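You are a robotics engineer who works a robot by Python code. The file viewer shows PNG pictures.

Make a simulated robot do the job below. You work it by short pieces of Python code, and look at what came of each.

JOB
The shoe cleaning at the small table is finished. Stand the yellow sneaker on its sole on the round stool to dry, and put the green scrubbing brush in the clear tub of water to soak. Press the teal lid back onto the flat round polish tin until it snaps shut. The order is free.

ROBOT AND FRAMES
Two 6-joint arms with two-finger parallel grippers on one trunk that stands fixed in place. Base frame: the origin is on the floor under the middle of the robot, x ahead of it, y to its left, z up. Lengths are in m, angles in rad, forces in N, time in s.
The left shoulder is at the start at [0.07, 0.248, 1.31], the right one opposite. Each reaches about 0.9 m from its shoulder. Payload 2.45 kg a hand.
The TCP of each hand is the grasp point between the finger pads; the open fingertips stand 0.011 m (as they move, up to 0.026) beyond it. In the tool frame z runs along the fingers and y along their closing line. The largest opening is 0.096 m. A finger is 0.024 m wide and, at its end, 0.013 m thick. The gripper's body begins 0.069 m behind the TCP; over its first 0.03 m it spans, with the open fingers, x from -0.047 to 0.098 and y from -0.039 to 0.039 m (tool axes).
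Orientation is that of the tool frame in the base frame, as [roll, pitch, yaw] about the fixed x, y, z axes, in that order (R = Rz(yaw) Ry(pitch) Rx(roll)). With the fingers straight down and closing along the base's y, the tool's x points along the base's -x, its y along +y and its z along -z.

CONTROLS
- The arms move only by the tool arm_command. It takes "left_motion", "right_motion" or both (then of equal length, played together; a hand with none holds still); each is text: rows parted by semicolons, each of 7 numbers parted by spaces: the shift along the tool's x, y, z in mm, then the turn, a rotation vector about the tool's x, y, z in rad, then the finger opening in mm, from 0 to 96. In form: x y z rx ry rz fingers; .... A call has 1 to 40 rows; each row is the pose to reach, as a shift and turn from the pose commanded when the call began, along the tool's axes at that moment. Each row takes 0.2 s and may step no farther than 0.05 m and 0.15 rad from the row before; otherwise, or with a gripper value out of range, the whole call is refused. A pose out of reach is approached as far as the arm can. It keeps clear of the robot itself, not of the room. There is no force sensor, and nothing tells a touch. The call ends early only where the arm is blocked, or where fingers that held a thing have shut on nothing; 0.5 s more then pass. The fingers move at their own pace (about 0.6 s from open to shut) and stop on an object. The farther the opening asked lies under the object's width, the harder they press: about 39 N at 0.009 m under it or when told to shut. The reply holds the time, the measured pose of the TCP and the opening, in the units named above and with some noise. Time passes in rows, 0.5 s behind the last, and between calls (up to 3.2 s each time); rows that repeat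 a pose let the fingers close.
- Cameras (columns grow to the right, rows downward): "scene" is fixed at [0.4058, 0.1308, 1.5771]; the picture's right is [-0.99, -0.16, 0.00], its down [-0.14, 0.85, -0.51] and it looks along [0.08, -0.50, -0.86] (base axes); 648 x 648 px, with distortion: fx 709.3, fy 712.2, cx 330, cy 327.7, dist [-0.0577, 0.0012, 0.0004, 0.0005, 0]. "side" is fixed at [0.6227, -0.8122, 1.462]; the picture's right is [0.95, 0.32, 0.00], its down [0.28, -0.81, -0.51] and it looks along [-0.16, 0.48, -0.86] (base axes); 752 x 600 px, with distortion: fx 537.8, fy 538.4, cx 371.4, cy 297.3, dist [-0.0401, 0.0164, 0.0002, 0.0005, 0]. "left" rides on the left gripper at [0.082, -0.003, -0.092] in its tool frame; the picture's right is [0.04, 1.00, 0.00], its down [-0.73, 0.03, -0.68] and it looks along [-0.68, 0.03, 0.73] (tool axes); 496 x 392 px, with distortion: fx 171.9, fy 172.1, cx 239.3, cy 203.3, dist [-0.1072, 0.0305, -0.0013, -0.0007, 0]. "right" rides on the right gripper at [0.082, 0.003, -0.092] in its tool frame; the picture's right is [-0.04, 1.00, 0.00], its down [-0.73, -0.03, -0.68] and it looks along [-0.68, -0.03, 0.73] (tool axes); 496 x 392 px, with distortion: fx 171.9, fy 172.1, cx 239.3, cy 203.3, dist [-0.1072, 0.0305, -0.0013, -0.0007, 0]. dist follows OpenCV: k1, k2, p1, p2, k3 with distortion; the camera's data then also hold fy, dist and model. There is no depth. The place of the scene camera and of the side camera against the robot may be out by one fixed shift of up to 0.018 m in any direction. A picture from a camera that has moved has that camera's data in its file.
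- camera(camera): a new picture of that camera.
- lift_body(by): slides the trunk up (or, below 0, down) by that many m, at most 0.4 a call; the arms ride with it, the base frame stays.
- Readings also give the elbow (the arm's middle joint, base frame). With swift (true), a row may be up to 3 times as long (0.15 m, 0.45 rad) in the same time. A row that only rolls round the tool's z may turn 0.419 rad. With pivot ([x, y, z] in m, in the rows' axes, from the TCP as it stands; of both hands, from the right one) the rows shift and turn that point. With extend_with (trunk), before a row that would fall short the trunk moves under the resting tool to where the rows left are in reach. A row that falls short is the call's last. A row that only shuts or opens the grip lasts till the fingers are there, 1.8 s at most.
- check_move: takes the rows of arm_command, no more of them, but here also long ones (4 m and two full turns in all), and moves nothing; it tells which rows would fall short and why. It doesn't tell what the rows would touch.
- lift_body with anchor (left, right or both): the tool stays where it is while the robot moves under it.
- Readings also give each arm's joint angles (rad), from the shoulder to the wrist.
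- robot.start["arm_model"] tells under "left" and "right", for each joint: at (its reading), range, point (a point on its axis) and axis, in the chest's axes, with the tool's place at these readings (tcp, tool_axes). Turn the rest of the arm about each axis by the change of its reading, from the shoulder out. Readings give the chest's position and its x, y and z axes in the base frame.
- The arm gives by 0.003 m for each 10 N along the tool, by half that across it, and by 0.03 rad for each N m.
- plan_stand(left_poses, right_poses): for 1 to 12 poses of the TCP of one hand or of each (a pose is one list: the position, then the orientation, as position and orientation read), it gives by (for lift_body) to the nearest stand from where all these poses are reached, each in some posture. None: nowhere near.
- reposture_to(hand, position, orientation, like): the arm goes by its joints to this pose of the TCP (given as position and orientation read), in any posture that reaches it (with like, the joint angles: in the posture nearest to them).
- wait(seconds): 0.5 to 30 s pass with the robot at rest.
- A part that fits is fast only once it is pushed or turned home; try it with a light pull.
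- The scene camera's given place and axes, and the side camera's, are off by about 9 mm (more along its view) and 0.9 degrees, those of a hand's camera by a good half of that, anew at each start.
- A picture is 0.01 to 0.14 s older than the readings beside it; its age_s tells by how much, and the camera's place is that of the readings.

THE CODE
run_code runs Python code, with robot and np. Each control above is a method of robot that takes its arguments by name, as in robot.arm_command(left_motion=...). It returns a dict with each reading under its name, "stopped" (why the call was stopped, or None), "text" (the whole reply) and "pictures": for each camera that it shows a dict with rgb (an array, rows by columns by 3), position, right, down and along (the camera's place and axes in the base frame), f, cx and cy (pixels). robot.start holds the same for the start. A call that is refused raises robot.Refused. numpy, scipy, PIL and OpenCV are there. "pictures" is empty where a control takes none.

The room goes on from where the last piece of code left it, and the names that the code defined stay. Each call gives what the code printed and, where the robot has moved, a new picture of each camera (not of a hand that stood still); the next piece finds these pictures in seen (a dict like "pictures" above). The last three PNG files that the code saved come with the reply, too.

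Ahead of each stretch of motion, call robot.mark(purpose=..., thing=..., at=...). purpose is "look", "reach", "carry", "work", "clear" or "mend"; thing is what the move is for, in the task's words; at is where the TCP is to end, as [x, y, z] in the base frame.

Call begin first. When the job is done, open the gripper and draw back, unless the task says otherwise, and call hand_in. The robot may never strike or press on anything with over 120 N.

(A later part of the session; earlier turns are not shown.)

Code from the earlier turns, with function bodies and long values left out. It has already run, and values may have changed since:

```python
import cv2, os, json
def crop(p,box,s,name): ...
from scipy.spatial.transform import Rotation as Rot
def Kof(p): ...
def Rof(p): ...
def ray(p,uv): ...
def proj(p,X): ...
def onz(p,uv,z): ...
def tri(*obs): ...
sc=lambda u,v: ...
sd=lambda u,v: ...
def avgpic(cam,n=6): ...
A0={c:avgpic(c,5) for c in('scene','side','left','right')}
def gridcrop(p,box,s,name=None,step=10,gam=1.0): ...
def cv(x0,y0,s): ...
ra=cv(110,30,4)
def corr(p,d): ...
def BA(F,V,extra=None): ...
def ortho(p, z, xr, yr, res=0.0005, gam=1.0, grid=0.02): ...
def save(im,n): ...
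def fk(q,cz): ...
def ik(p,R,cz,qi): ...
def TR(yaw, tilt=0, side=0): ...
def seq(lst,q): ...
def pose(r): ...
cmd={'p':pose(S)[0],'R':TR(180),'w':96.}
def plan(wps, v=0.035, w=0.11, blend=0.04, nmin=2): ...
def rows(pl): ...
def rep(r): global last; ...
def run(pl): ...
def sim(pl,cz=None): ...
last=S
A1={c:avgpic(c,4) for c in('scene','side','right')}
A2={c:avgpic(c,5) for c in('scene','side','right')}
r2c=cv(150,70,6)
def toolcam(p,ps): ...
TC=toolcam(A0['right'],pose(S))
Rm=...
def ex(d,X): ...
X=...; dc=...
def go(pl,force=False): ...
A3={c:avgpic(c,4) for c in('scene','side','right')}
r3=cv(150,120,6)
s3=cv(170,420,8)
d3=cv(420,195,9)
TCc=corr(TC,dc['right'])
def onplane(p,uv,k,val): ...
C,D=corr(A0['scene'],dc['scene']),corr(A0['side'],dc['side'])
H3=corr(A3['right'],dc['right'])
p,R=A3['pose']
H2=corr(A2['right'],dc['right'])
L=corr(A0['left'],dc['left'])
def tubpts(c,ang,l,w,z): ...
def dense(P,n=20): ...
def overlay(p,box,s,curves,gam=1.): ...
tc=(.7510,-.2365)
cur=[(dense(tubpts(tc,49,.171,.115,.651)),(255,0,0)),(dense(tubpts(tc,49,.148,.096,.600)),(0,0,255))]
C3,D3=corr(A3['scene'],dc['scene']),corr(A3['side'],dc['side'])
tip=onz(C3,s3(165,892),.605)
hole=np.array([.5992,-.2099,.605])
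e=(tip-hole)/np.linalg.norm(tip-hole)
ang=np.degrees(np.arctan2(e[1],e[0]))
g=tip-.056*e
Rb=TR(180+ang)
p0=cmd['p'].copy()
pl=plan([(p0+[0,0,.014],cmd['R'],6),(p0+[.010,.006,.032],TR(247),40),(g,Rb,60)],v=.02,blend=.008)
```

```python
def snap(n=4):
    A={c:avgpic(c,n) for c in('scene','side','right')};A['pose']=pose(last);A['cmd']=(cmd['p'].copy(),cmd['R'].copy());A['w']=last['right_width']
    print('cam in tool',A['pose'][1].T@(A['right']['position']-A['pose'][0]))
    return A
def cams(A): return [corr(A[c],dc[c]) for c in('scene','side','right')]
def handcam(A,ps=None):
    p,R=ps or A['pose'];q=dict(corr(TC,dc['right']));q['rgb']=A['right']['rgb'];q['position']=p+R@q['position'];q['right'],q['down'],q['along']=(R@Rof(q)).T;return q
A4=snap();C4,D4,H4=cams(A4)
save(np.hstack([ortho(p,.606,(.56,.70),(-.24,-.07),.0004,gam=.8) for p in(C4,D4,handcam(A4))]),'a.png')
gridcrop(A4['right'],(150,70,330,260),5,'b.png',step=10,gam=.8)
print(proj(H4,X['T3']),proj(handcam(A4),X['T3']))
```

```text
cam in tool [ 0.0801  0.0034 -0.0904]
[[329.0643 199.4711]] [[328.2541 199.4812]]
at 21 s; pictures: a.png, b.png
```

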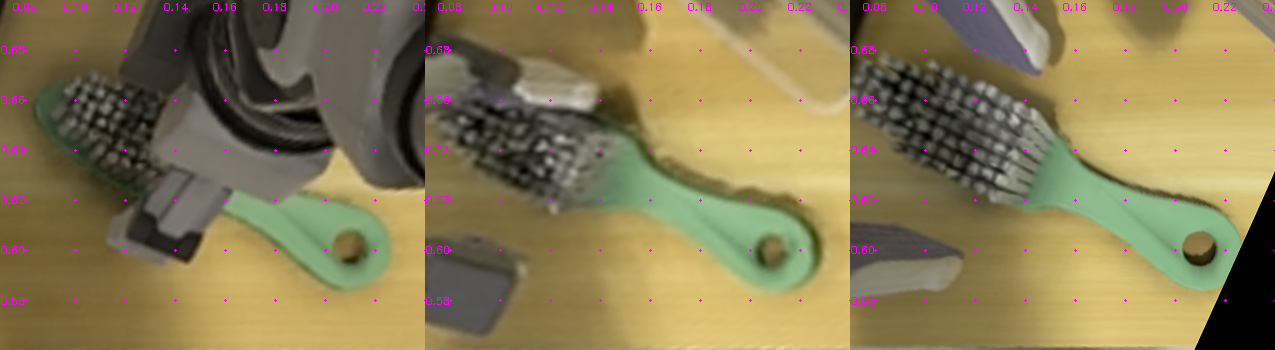

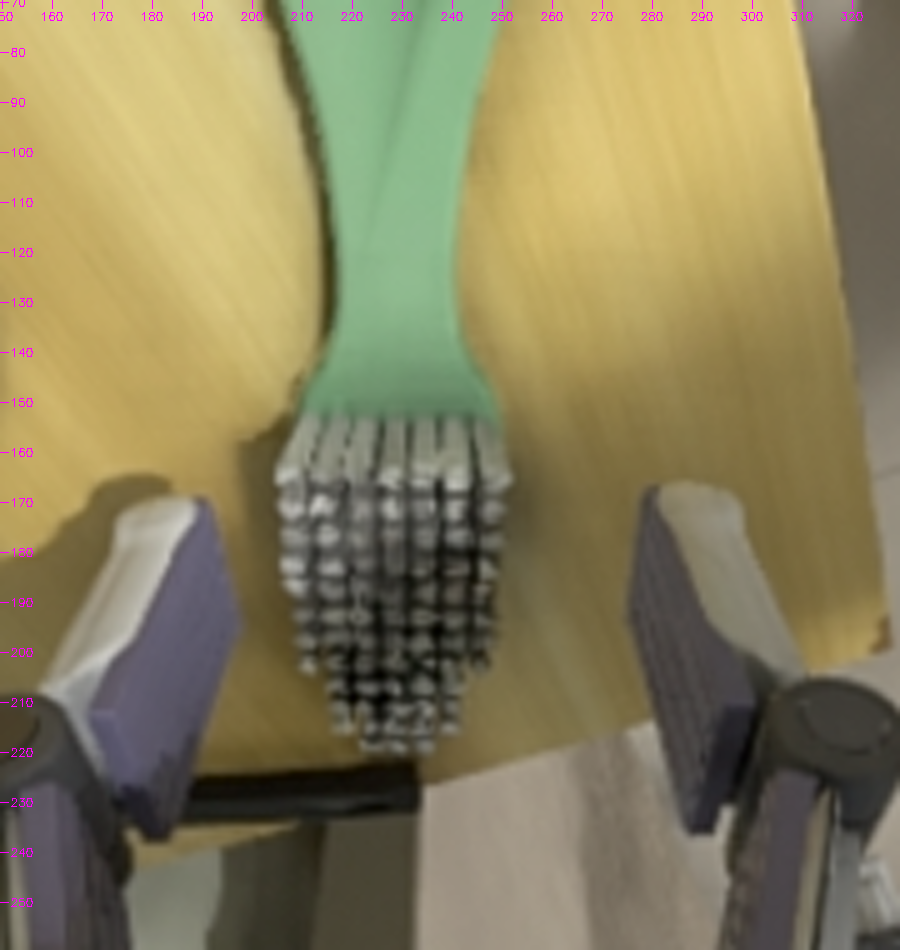

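```python
r4=cv(150,70,5);h=handcam(A4)
print([onz(h,r4(*uv),.625)[:2] for uv in((277,475),(512,478),(300,668),(492,662),(397,752))])
tip=np.array([.660,-.0845,.605]);hole=np.array([.6005,-.2095,.605]);e=(tip-hole)/np.linalg.norm(tip-hole);ang=np.degrees(np.arctan2(e[1],e[0]))
g=tip-.053*e;g[2]=.6255;Rb=TR(180+ang);print(g,ang)
pl=plan([(g+[0,0,.014],Rb,56),(g,Rb,52)],v=.015,blend=.006)
pl+=[(g,Rb,28.)]
robot.mark(purpose='reach',thing='green scrubbing brush',at=g.tolist())
r=go(pl)
```

```text
[array([ 0.6473, -0.1523]), array([ 0.6161, -0.1375]), array([ 0.6643, -0.1174]), array([ 0.6328, -0.1048]), array([ 0.6587, -0.0904])]
[ 0.6372 -0.1324  0.6255] 64.54555179822972
check: every row is in reach
t 22.1 stop None p [ 0.638  -0.1316  0.6256] dp mm [0.8 0.8 0.1] dR [-0.0011  0.0023 -0.0009] w 0.0367 q [1.974, -0.241, 0.0, 1.3, 0.148, -0.665, -1.021] chest [0.0044, -0.0004, 0.946]
at 22 s; pictures: scene, right, side
```

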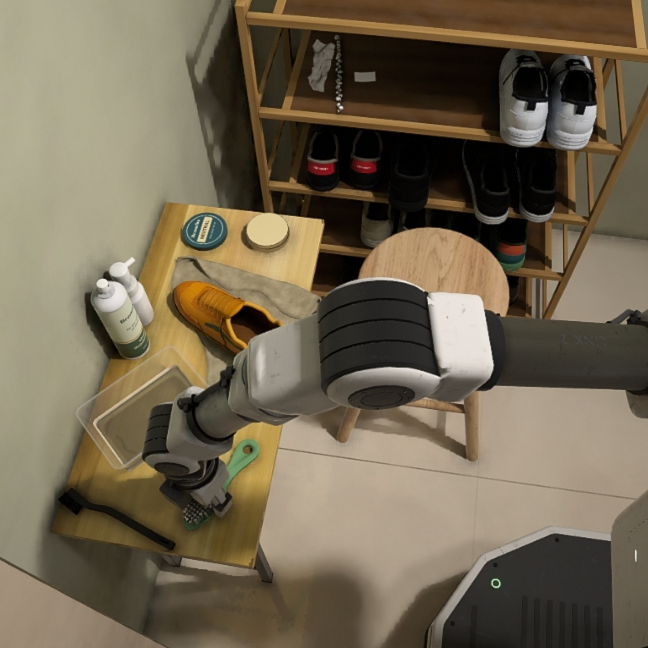

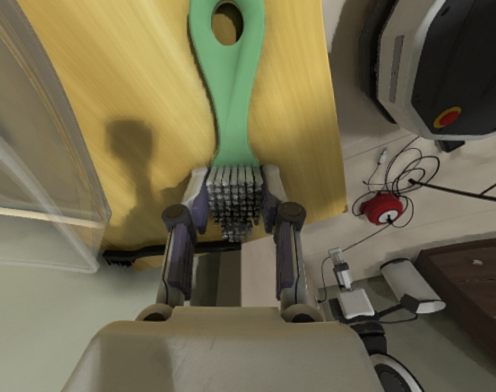

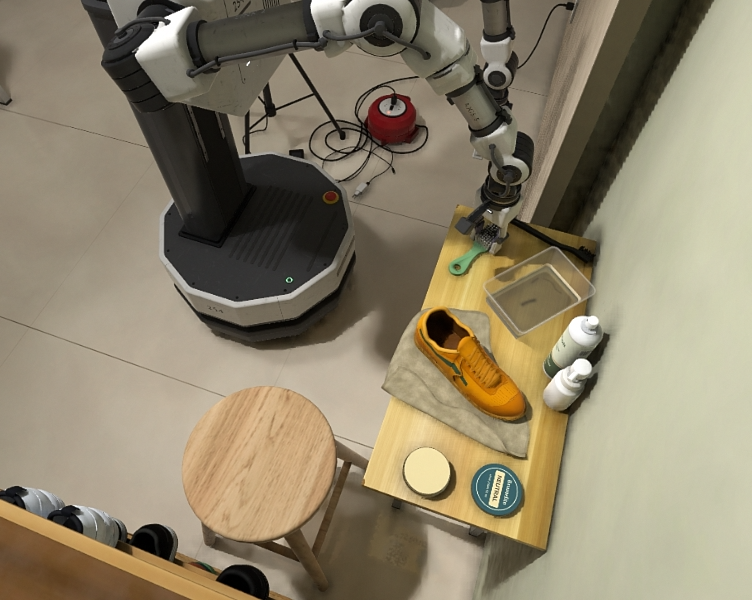

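```python
A5=snap(3)
ta=np.radians(49);ea=np.array([np.cos(ta),np.sin(ta),0]);eb=np.array([-ea[1],ea[0],0]);TCN=np.array([.7515,-.2365,0])
Rt=TR(253,0,-5.5)
bp=TCN+.0228*ea+.0065*eb+[0,0,.612]
gt=bp-Rt@[0,0,.0225];print(gt)
p0=cmd['p'].copy()
pl=plan([(p0+[0,-.004,.082],cmd['R'],28),(gt+[-.012,.006,.072],Rt,28),(gt+[0,0,.052],Rt,28)],v=.028,blend=.02)
sim(pl[-3:]+[(gt,Rt,28)])
robot.mark(purpose='carry',thing='green scrubbing brush',at=gt.tolist())
r=go(pl)
A6=snap();C6,D6,H6=cams(A6)
p,R=A6['pose'];zb=(p+R@[0,0,.020])[2]
def drawtop(im,P,xr,yr,res,col):
    for q in P: cv2.circle(im,(int(round((yr[1]-q[1])/res)),int(round((xr[1]-q[0])/res))),1,col,-1)
    return im
xr,yr=(.65,.86),(-.35,-.12)
save(np.hstack([drawtop(ortho(c,zb,xr,yr,.0005,gam=.8),dense(tubpts(TCN[:2],49,.146,.091,0),40),xr,yr,.0005,(0,0,255)) for c in(C6,D6,handcam(A6))]),'a.png')
cur=[(dense(tubpts(TCN[:2],49,.171,.115,.651)),(255,0,0)),(dense(tubpts(TCN[:2],49,.145,.090,.600)),(0,0,255))]
save(overlay(handcam(A6),(0,0,496,330),2,cur),'b.png')
```

```text
cam in tool [ 0.082   0.0042 -0.0931]
[ 0.7595 -0.2144  0.6344]
[ 0.745 -0.206  0.703] [ 1.87 -0.08  0.79 -0.01 -0.99 -1.19] e0.0000 m0.32 dq0.51
[ 0.756 -0.213  0.693] [ 1.8  -0.07  0.67 -0.02 -1.04 -1.2 ] e0.0000 m0.34 dq0.12
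[ 0.759 -0.214  0.686] [ 1.77 -0.06  0.61 -0.02 -1.06 -1.2 ] e0.0000 m0.34 dq0.05
[ 0.759 -0.214  0.634] [ 1.65 -0.06  0.52 -0.03 -1.04 -1.2 ] e0.0000 m0.34 dq0.12
check: every row is in reach
t 25.4 stop None p [ 0.7604 -0.2142  0.6854] dp mm [ 0.9  0.2 -1. ] dR [ 0.0042  0.0033 -0.0045] w 0.0367 q [1.792, -0.061, 0.0, 0.656, -0.021, -1.044, -1.199] chest [0.0047, -0.0008, 0.946]
cam in tool [ 0.0806  0.0027 -0.0927]
at 25 s; pictures: scene, right, side, a.png, b.png
```

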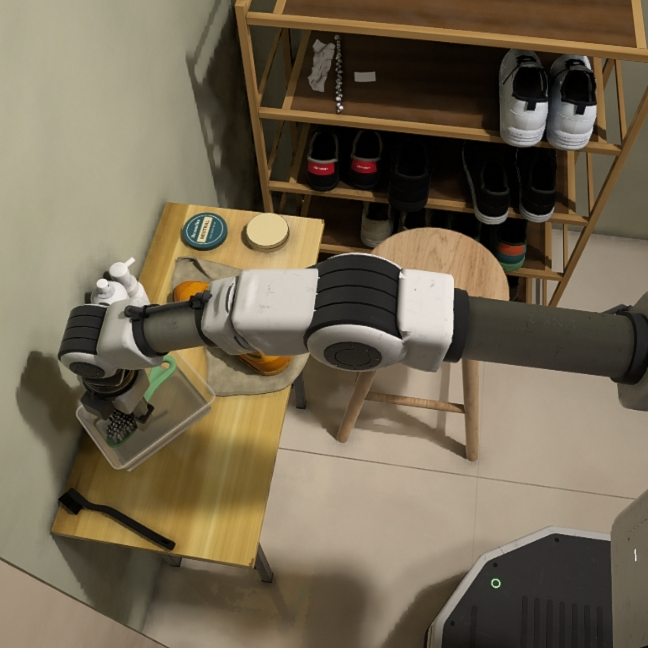

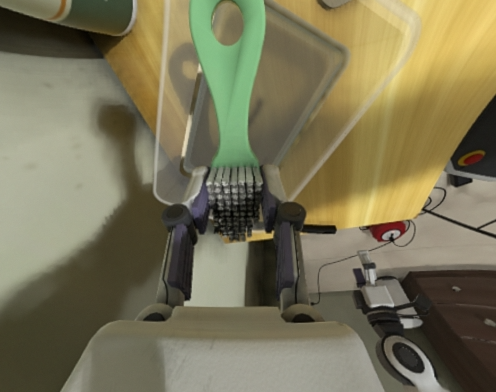

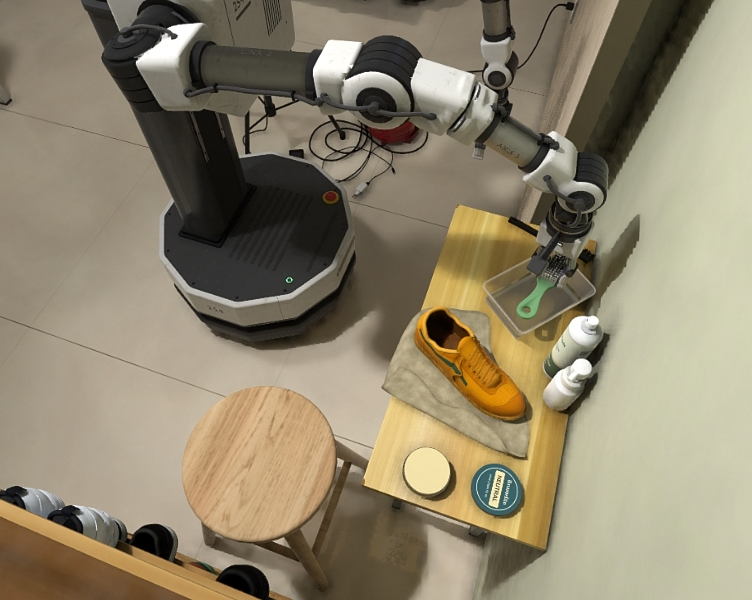

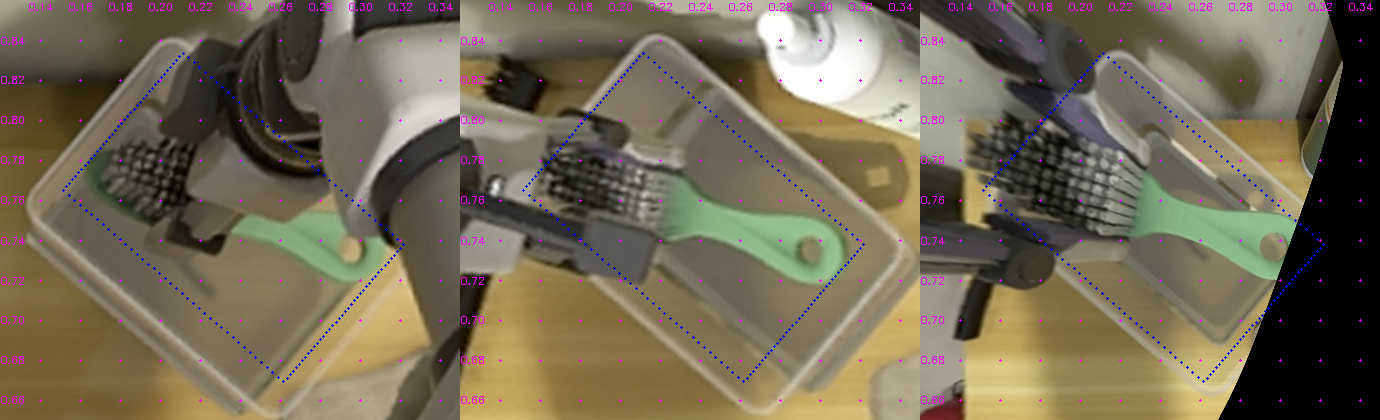

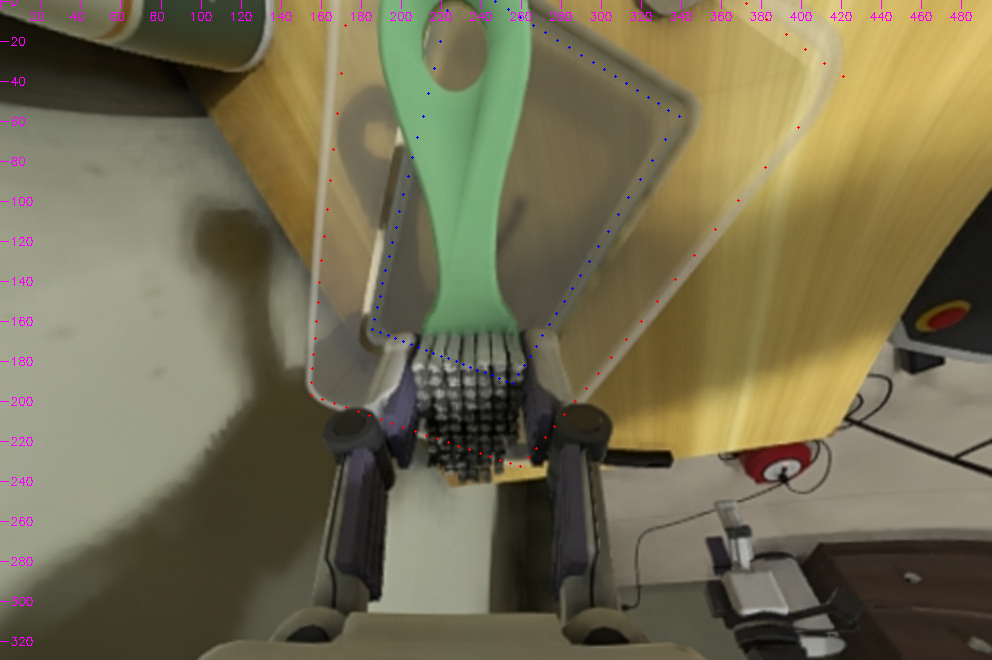

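```python
g=gt+[-.0005,0,-.0014]
robot.mark(purpose='carry',thing='green scrubbing brush',at=g.tolist())
r=go(plan([(g,Rt,28)],v=.014))
assert np.linalg.norm(pose(r)[0]-g)<.004
robot.mark(purpose='clear',thing='green scrubbing brush',at=g.tolist())
r=go([(g,Rt,45.)])
A7=snap();C7,D7,H7=cams(A7)
save(np.hstack([gridcrop(C7,(70,340,225,480),5,step=20,gam=.8),gridcrop(D7,(470,220,610,360),5,step=20,gam=.8)]),'a.png')
H1=corr(A1['right'],dc['right'])
save(np.vstack([np.hstack([ortho(p,z,(.54,.80),(-.51,-.29),.0005,gam=.8) for p in(C,D,H1)]) for z in(.66,.612)]),'b.png')
```

```text
check: every row is in reach
t 27.1 stop None p [ 0.7602 -0.2129  0.6345] dp mm [1.2 1.5 1.5] dR [0.0017 0.002  0.0025] w 0.0367 q [1.681, -0.061, 0.0, 0.576, -0.031, -1.012, -1.199] chest [0.0042, -0.0007, 0.9461]
check: every row is in reach
t 27.7 stop None p [ 0.7594 -0.2139  0.6324] dp mm [ 0.4  0.5 -0.6] dR [-0.0003  0.0026  0.0025] w 0.045 q [1.676, -0.061, 0.0, 0.569, -0.031, -1.016, -1.199] chest [0.0046, -0.0008, 0.946]
cam in tool [ 0.0802  0.0025 -0.0923]
at 28 s; pictures: scene, right, side, a.png, b.png
```

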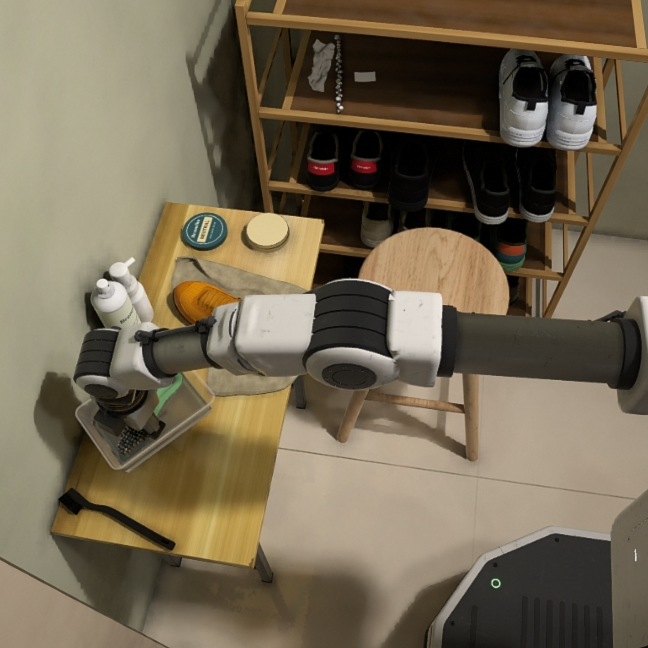

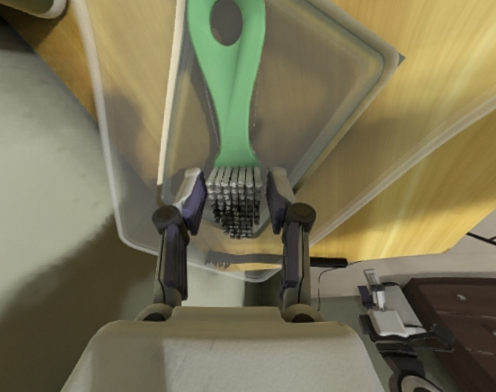

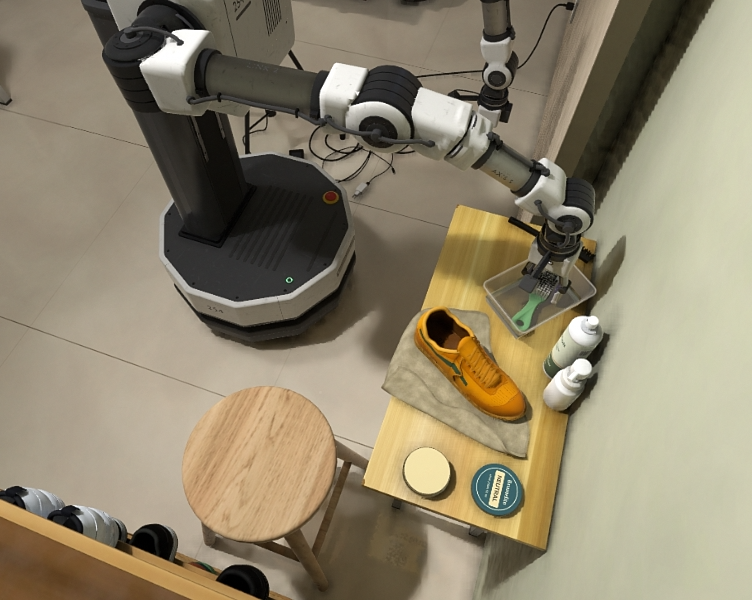

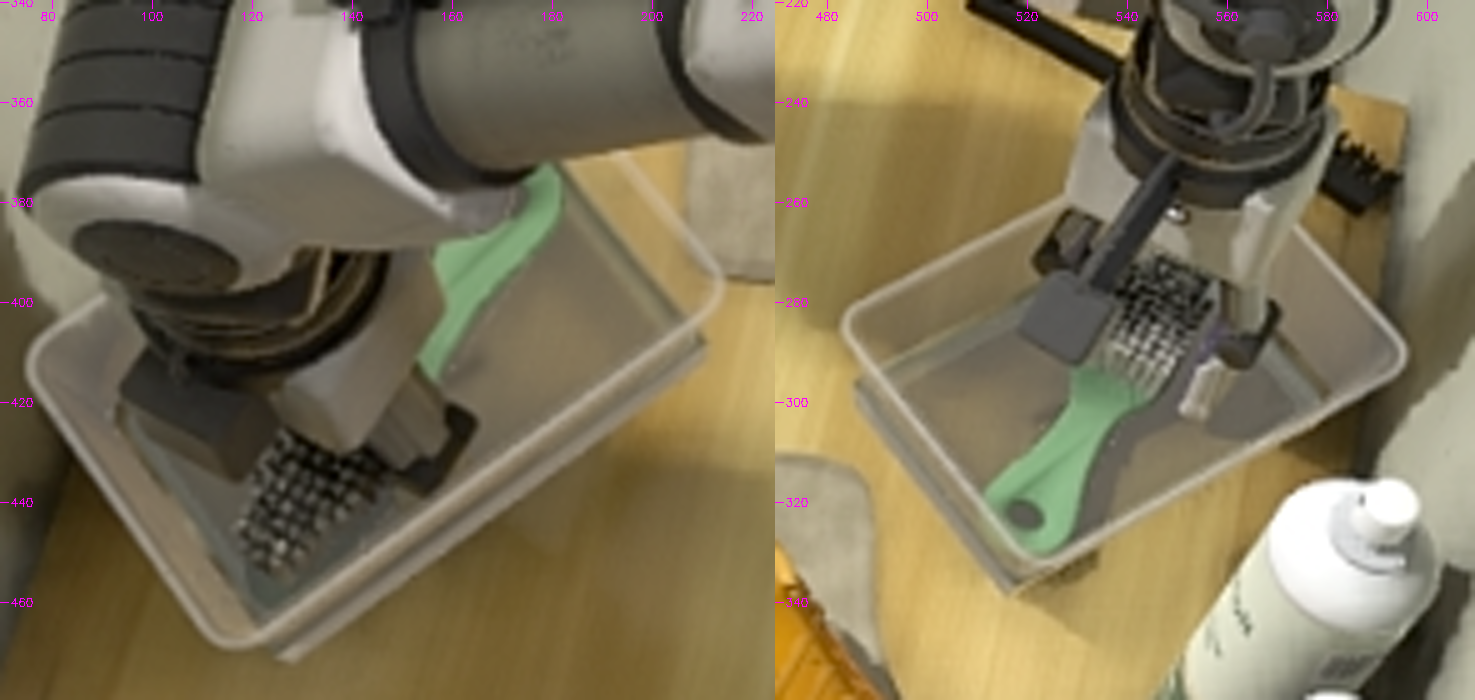

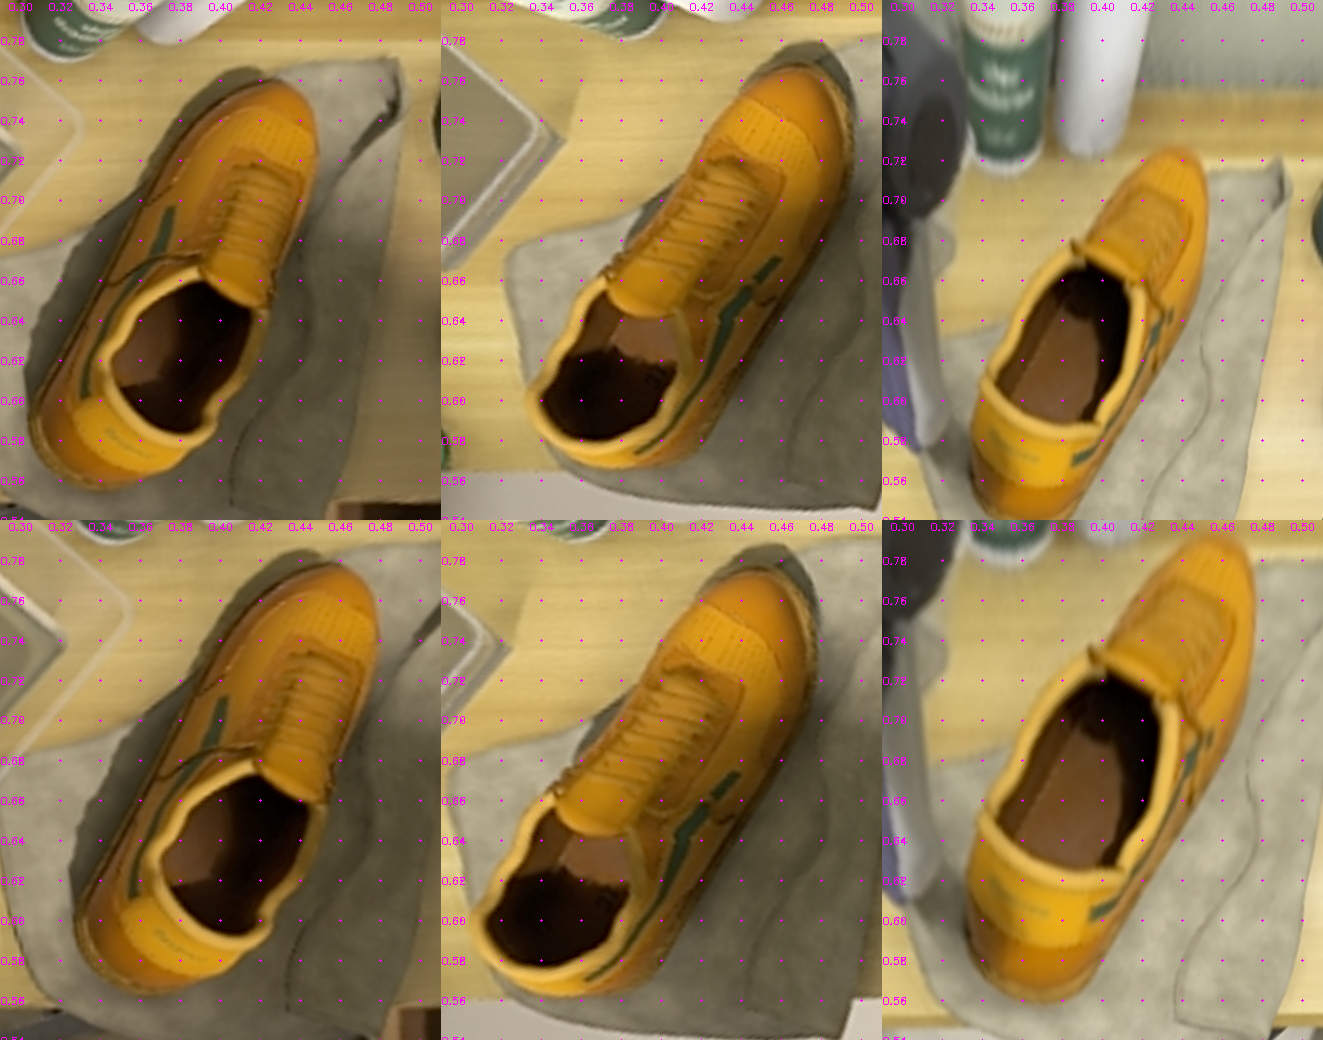

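```python
print([onplane(TCc,uv,0,.011) for uv in((117,247),(152,288),(167,305))])
print('pump base',tri((C,sc(238,268)),(D,sd(697,533))))
sa_=np.radians(-28.8);es=np.array([np.cos(sa_),np.sin(sa_),0]);ns=np.array([-es[1],es[0],0])
gs=.745*es-.0325*ns+[0,0,.635];Rs=TR(360-28.8);print(gs)
p0=cmd['p'].copy()
up=p0+[-.001,0,.062]
pl=plan([(up,Rt,45),(np.array([.675,-.285,.735]),TR(278),80),(gs+[0,0,.085],Rs,96)],v=.03,blend=.015)
sim(pl)
k=next(i for i,a in enumerate(pl) if a[0][2]>.688)+1
robot.mark(purpose='clear',thing='green scrubbing brush',at=pl[k-1][0].tolist())
r=go(pl[:k])
robot.mark(purpose='reach',thing='yellow sneaker',at=gs.tolist())
r=go(pl[k:])
A8=snap();C8,D8,H8=cams(A8)
save(np.hstack([gridcrop(C8,(70,340,225,480),5,step=20,gam=.8),gridcrop(D8,(470,220,610,360),5,step=20,gam=.8)]),'a.png')
h=handcam(A8)
cur=[(np.array([s*es+(-.0325+o)*ns+[0,0,z] for s in np.arange(.66,.91,.005)]),col) for o,z,col in((0,.62,(255,0,0)),(.038,.62,(0,0,255)),(-.038,.62,(0,0,255)),(.048,.62,(0,255,0)),(-.048,.62,(0,255,0)))]
cur.append((np.array([gs+o*ns+[0,0,-.015] for o in np.arange(-.06,.06,.003)]),(255,255,255)))
save(overlay(h,(100,0,380,300),4,cur),'b.png')
```

```text
[array([ 0.011 , -0.0532, -0.0423]), array([ 0.011 , -0.0294, -0.06  ]), array([ 0.011 , -0.0218, -0.0658])]
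pump base (array([ 0.8231, -0.4068,  0.7312]), [0.0005, 0.0005])
[ 0.6372 -0.3874  0.635 ]
[ 0.759 -0.214  0.641] [ 1.67 -0.06  0.55 -0.03 -1.03 -1.2 ] e0.0000 m0.34 dq0.02
[ 0.759 -0.214  0.661] [ 1.72 -0.06  0.59 -0.03 -1.04 -1.2 ] e0.0000 m0.34 dq0.05
[ 0.757 -0.216  0.689] [ 1.79 -0.06  0.65 -0.02 -1.05 -1.2 ] e0.0000 m0.34 dq0.07
[ 0.741 -0.229  0.703] [ 1.88 -0.04  0.8  -0.01 -1.   -1.32] e0.0000 m0.36 dq0.15
[ 0.721 -0.246  0.713] [ 1.95 -0.01  0.94 -0.01 -0.96 -1.45] e0.0000 m0.39 dq0.14
[ 0.701 -0.263  0.722] [ 2.02  0.02  1.06 -0.02 -0.93 -1.58] e0.0000 m0.42 dq0.13
[ 0.682 -0.28   0.732] [ 2.08  0.06  1.15 -0.04 -0.92 -1.71] e0.0000 m0.46 dq0.12
[ 0.672 -0.293  0.734] [ 2.1   0.09  1.2  -0.05 -0.9  -1.82] e0.0000 m0.49 dq0.12
[ 0.668 -0.305  0.732] [ 2.11  0.11  1.22 -0.07 -0.89 -1.94] e0.0000 m0.51 dq0.12
[ 0.663 -0.317  0.73 ] [ 2.11  0.13  1.23 -0.09 -0.88 -2.06] e0.0000 m0.54 dq0.12
[ 0.659 -0.329  0.729] [ 2.12  0.16  1.25 -0.11 -0.87 -2.17] e0.0000 m0.56 dq0.12
[ 0.655 -0.34   0.727] [ 2.13  0.18  1.27 -0.13 -0.86 -2.29] e0.0000 m0.59 dq0.12
[ 0.65  -0.352  0.725] [ 2.13  0.21  1.28 -0.15 -0.85 -2.4 ] e0.0000 m0.60 dq0.11
[ 0.646 -0.364  0.723] [ 2.13  0.24  1.29 -0.17 -0.84 -2.52] e0.0000 m0.49 dq0.11
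[ 0.641 -0.376  0.722] [ 2.14  0.26  1.3  -0.19 -0.83 -2.63] e0.0000 m0.37 dq0.11
[ 0.638 -0.384  0.72 ] [ 2.14  0.28  1.31 -0.21 -0.83 -2.71] e0.0000 m0.29 dq0.08
[ 0.637 -0.387  0.72 ] [ 2.14  0.29  1.31 -0.21 -0.83 -2.74] e0.0000 m0.26 dq0.03
check: every row is in reach
t 28.8 stop None p [ 0.7573 -0.2137  0.6907] dp mm [0.5 1.8 1.6] dR [0.0017 0.002  0.0025] w 0.045 q [1.817, -0.063, 0.0, 0.696, -0.021, -1.026, -1.204] chest [0.0045, -0.0007, 0.946]
check: every row is in reach
t 32.6 stop None p [ 0.6384 -0.3875  0.7196] dp mm [ 1.2 -0.1 -0.4] dR [ 0.0005 -0.0003  0.0017] w 0.0955 q [2.157, 0.291, 0.0, 1.33, -0.218, -0.817, -2.733] chest [0.0046, -0.0002, 0.9453]
cam in tool [ 0.0803  0.0017 -0.0925]
at 33 s; pictures: scene, right, side, a.png, b.png
```

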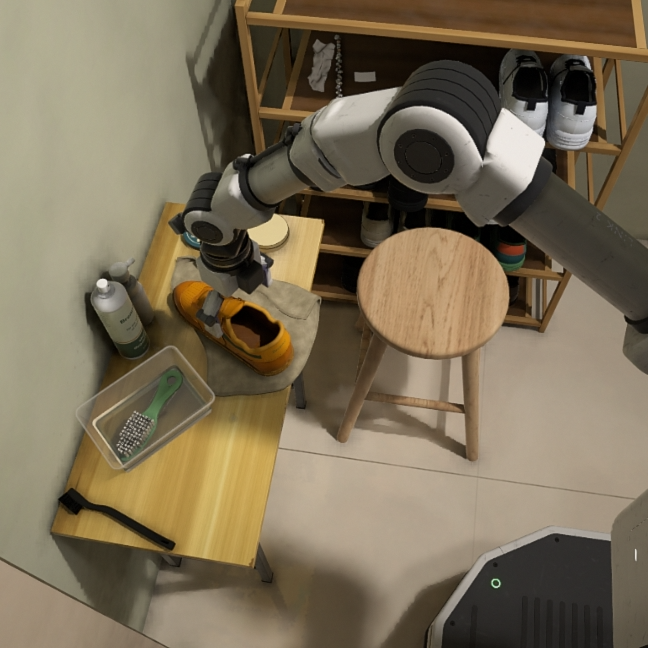

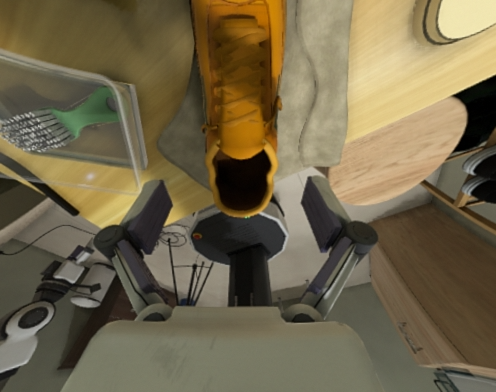

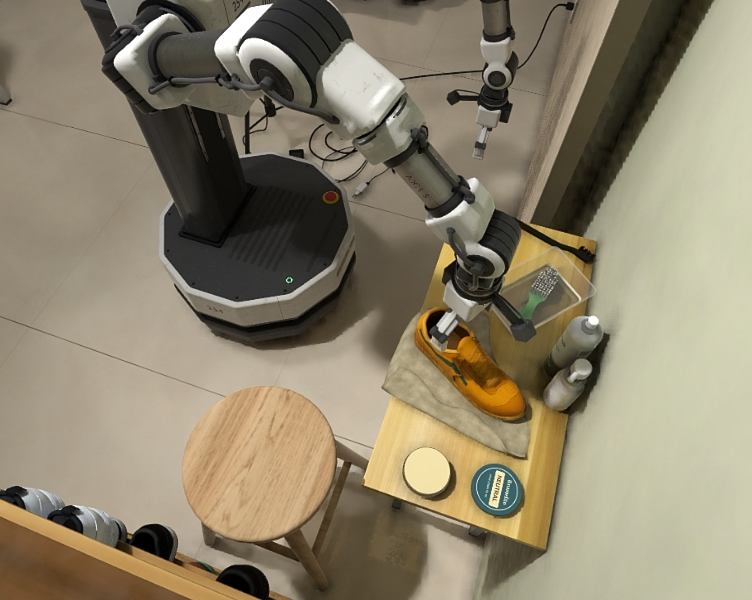

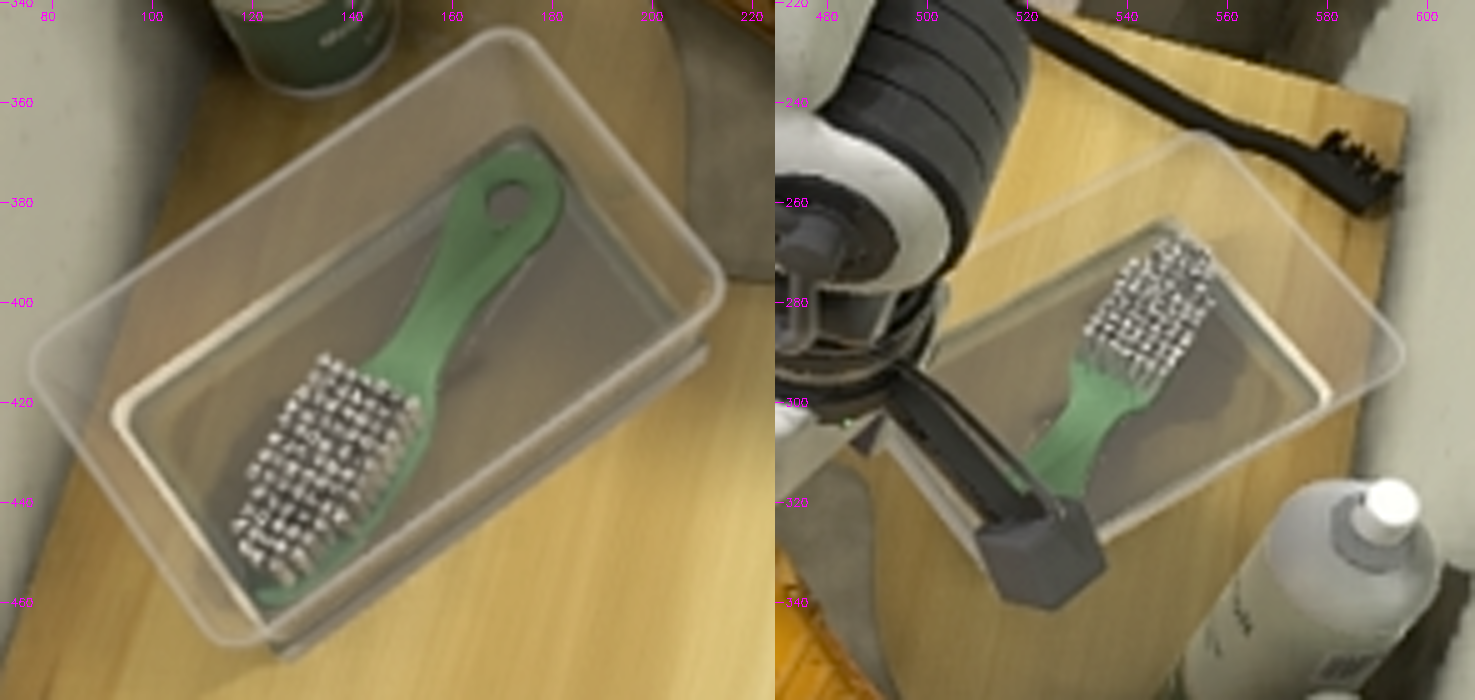

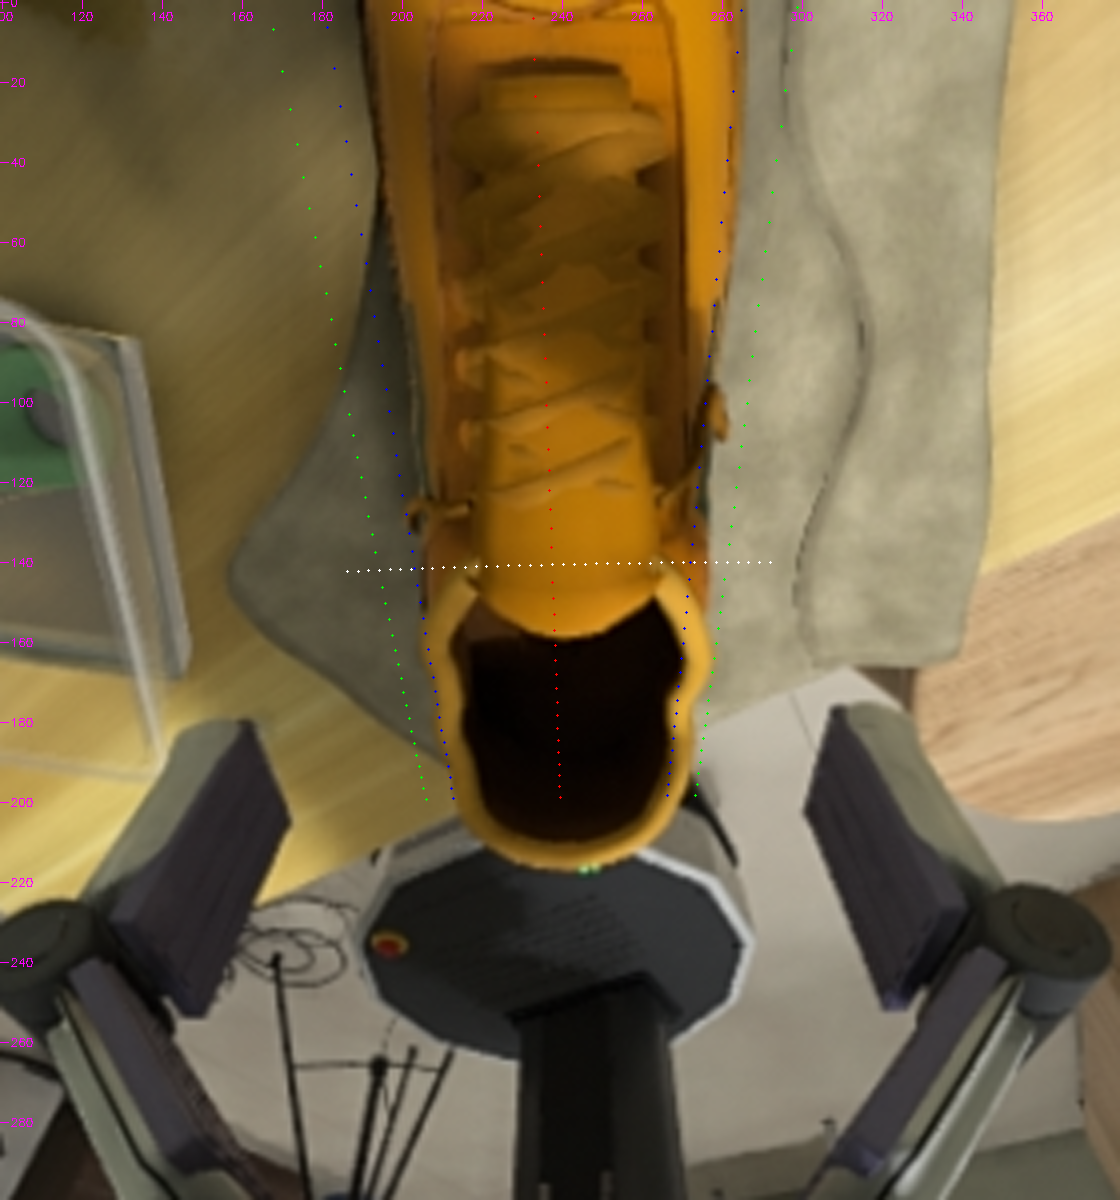

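```python
gs=.745*es-.0355*ns+[0,0,.634]
pl=plan([(gs+[0,0,.06],Rs,96),(gs,Rs,96)],v=.022,blend=.01)+[(gs,Rs,62.)]
robot.mark(purpose='reach',thing='yellow sneaker',at=gs.tolist())
r=go(pl)
A9=snap(3)
save(np.vstack([np.hstack([ortho(p,z,(.18,.52),(-.81,-.47),.0008,grid=.05) for p in(C,D,corr(A0['right'],dc['right']))]) for z in(.445,.452)]),'a.png')
def hp(im):
    g=cv2.cvtColor(im,cv2.COLOR_RGB2GRAY).astype('f4');return cv2.GaussianBlur(g,(0,0),1.5)-cv2.GaussianBlur(g,(0,0),8)
for z in np.arange(.438,.462,.003):
    a,b=[hp(ortho(p,z,(.26,.44),(-.73,-.54),.0008,grid=0)) for p in(C,D)]
    m=cv2.matchTemplate(a,b[6:-6,:],cv2.TM_CCOEFF_NORMED);print(round(z,3),m.max(),m.argmax()-6)
```

```text
check: every row is in reach
t 34.9 stop None p [ 0.6355 -0.3909  0.6347] dp mm [-0.2 -0.9  0.7] dR [ 0.0032  0.0005 -0.0003] w 0.0716 q [1.986, 0.291, 0.0, 1.283, -0.178, -0.691, -2.77] chest [0.0045, -0.0002, 0.9453]
cam in tool [ 0.081   0.0019 -0.0926]
0.438 0.63207453 -5
0.441 0.7359377 -4
0.444 0.8687908 -3
0.447 0.9722506 -2
0.45 0.9573195 -1
0.453 0.83716404 0
0.456 0.70698494 1
0.459 0.61395144 2
0.462 0.5505386 3
at 35 s; pictures: scene, right, side, a.png
```

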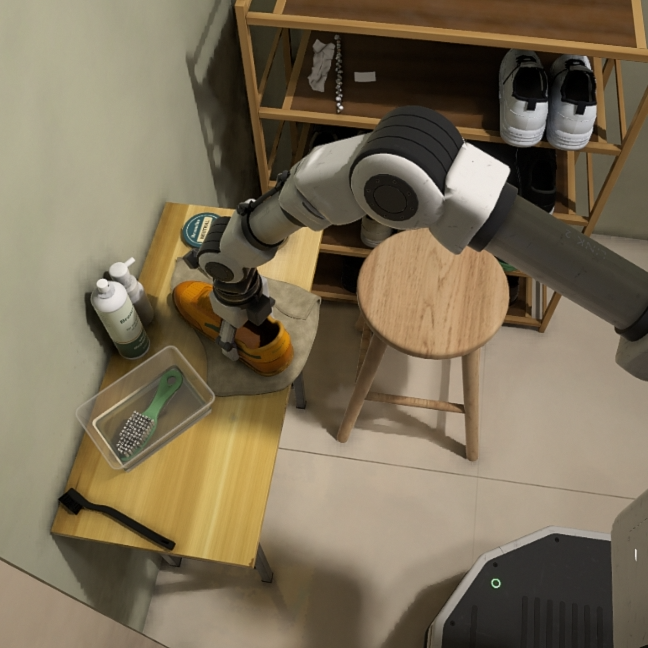

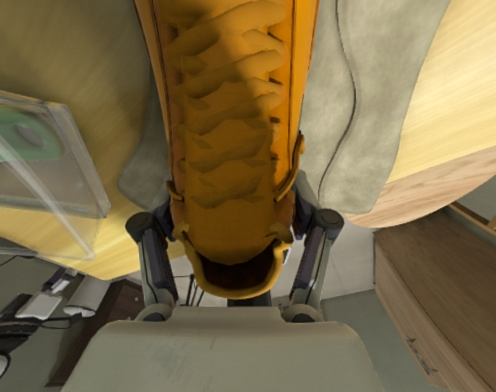

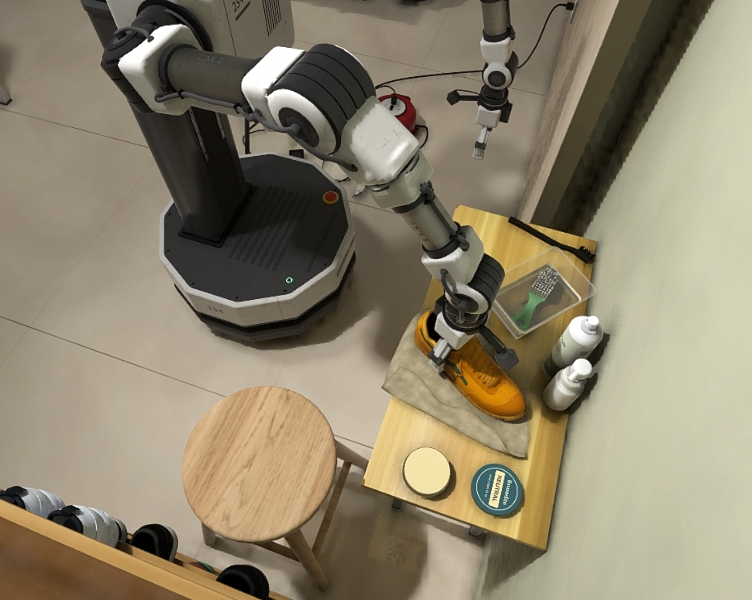

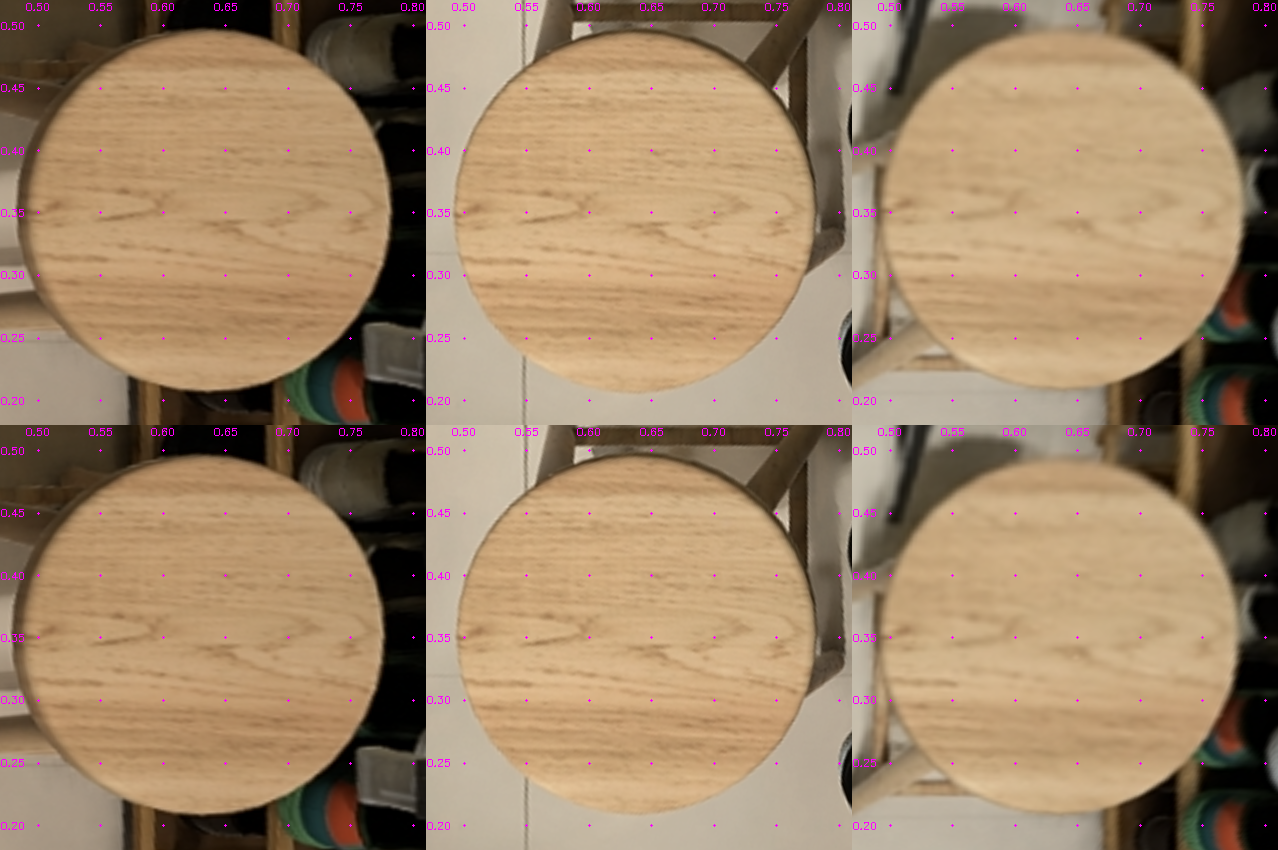

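```python
def simq(pl,cz,q=None):
    q=np.array(last['right_joint angles']) if q is None else q;out=[]
    for p,R,w in pl:
        q,e,m=ik(p,R,cz,q);out.append(np.r_[q,e,m])
    o=np.array(out);print('cz %.3f max q2 %.2f max q6 %.2f err %.4f margin %.2f dq %.2f'%(cz,o[:,1].max(),o[:,5].max(),o[:,7].max(),o[:,8].min(),abs(np.diff(o[:,:7],axis=0)).max()));return q
SC=np.array([.352,-.636,0])
keep=dict(cmd)
for yaw in(285,300):
  for dz in(.04,.05,.06,.075):
    cmd['p']=keep['p']+[0,0,dz]
    gp=SC-.036*np.array([np.cos(np.radians(yaw)),np.sin(np.radians(yaw)),0])+[0,0,.478]
    pl=plan([((.40,-.545,.675),TR(yaw+5),62),(gp+[0,0,.04],TR(yaw),62),(gp,TR(yaw),62),(gp+[0,0,.08],TR(yaw),96)])
    print(yaw,dz,end=' ');simq(pl,.9453+dz)
cmd.update(keep)
```

```text
285 0.04 cz 0.985 max q2 1.37 max q6 -0.27 err 0.0000 margin 0.26 dq 0.19
285 0.05 cz 0.995 max q2 1.30 max q6 -0.23 err 0.0000 margin 0.26 dq 0.23
285 0.06 cz 1.005 max q2 1.24 max q6 -0.19 err 0.0000 margin 0.26 dq 0.29
285 0.075 cz 1.020 max q2 1.19 max q6 -0.15 err 0.0000 margin 0.26 dq 0.43
300 0.04 cz 0.985 max q2 1.49 max q6 -0.28 err 0.0000 margin 0.25 dq 0.21
300 0.05 cz 0.995 max q2 1.37 max q6 -0.23 err 0.0000 margin 0.25 dq 0.22
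300 0.06 cz 1.005 max q2 1.30 max q6 -0.19 err 0.0000 margin 0.25 dq 0.28
300 0.075 cz 1.020 max q2 1.22 max q6 -0.14 err 0.0000 margin 0.25 dq 0.43
at 35 s; pictures: none, as the robot has not moved
```

```python
yaw=285;eh=np.array([np.cos(np.radians(yaw)),np.sin(np.radians(yaw)),0]);gp=SC-.036*eh+[0,0,.478]
robot.mark(purpose='carry',thing='yellow sneaker',at=gp.tolist())
r=robot.lift_body(by=.05);cmd['p']=cmd['p']+[0,0,.05];rep(r);print(r['trunk travel left (down, up)'])
A10=snap(3)
save(np.hstack([gridcrop(A['right'],(110,0,370,330),3,step=20,gam=.7) for A in(A9,A10)]),'a.png')
```

```text
t 36.1 stop None p [ 0.6358 -0.3895  0.6842] dp mm [0.1 0.5 0.2] dR [0.0029 0.0041 0.0017] w 0.0716 q [1.991, 0.291, 0.0, 1.286, -0.18, -0.695, -2.766] chest [0.0044, -0.0005, 0.9948]
[-0.479, 0.361]
cam in tool [ 0.0816  0.0024 -0.0913]
at 36 s; pictures: scene, right, left, side, a.png
```

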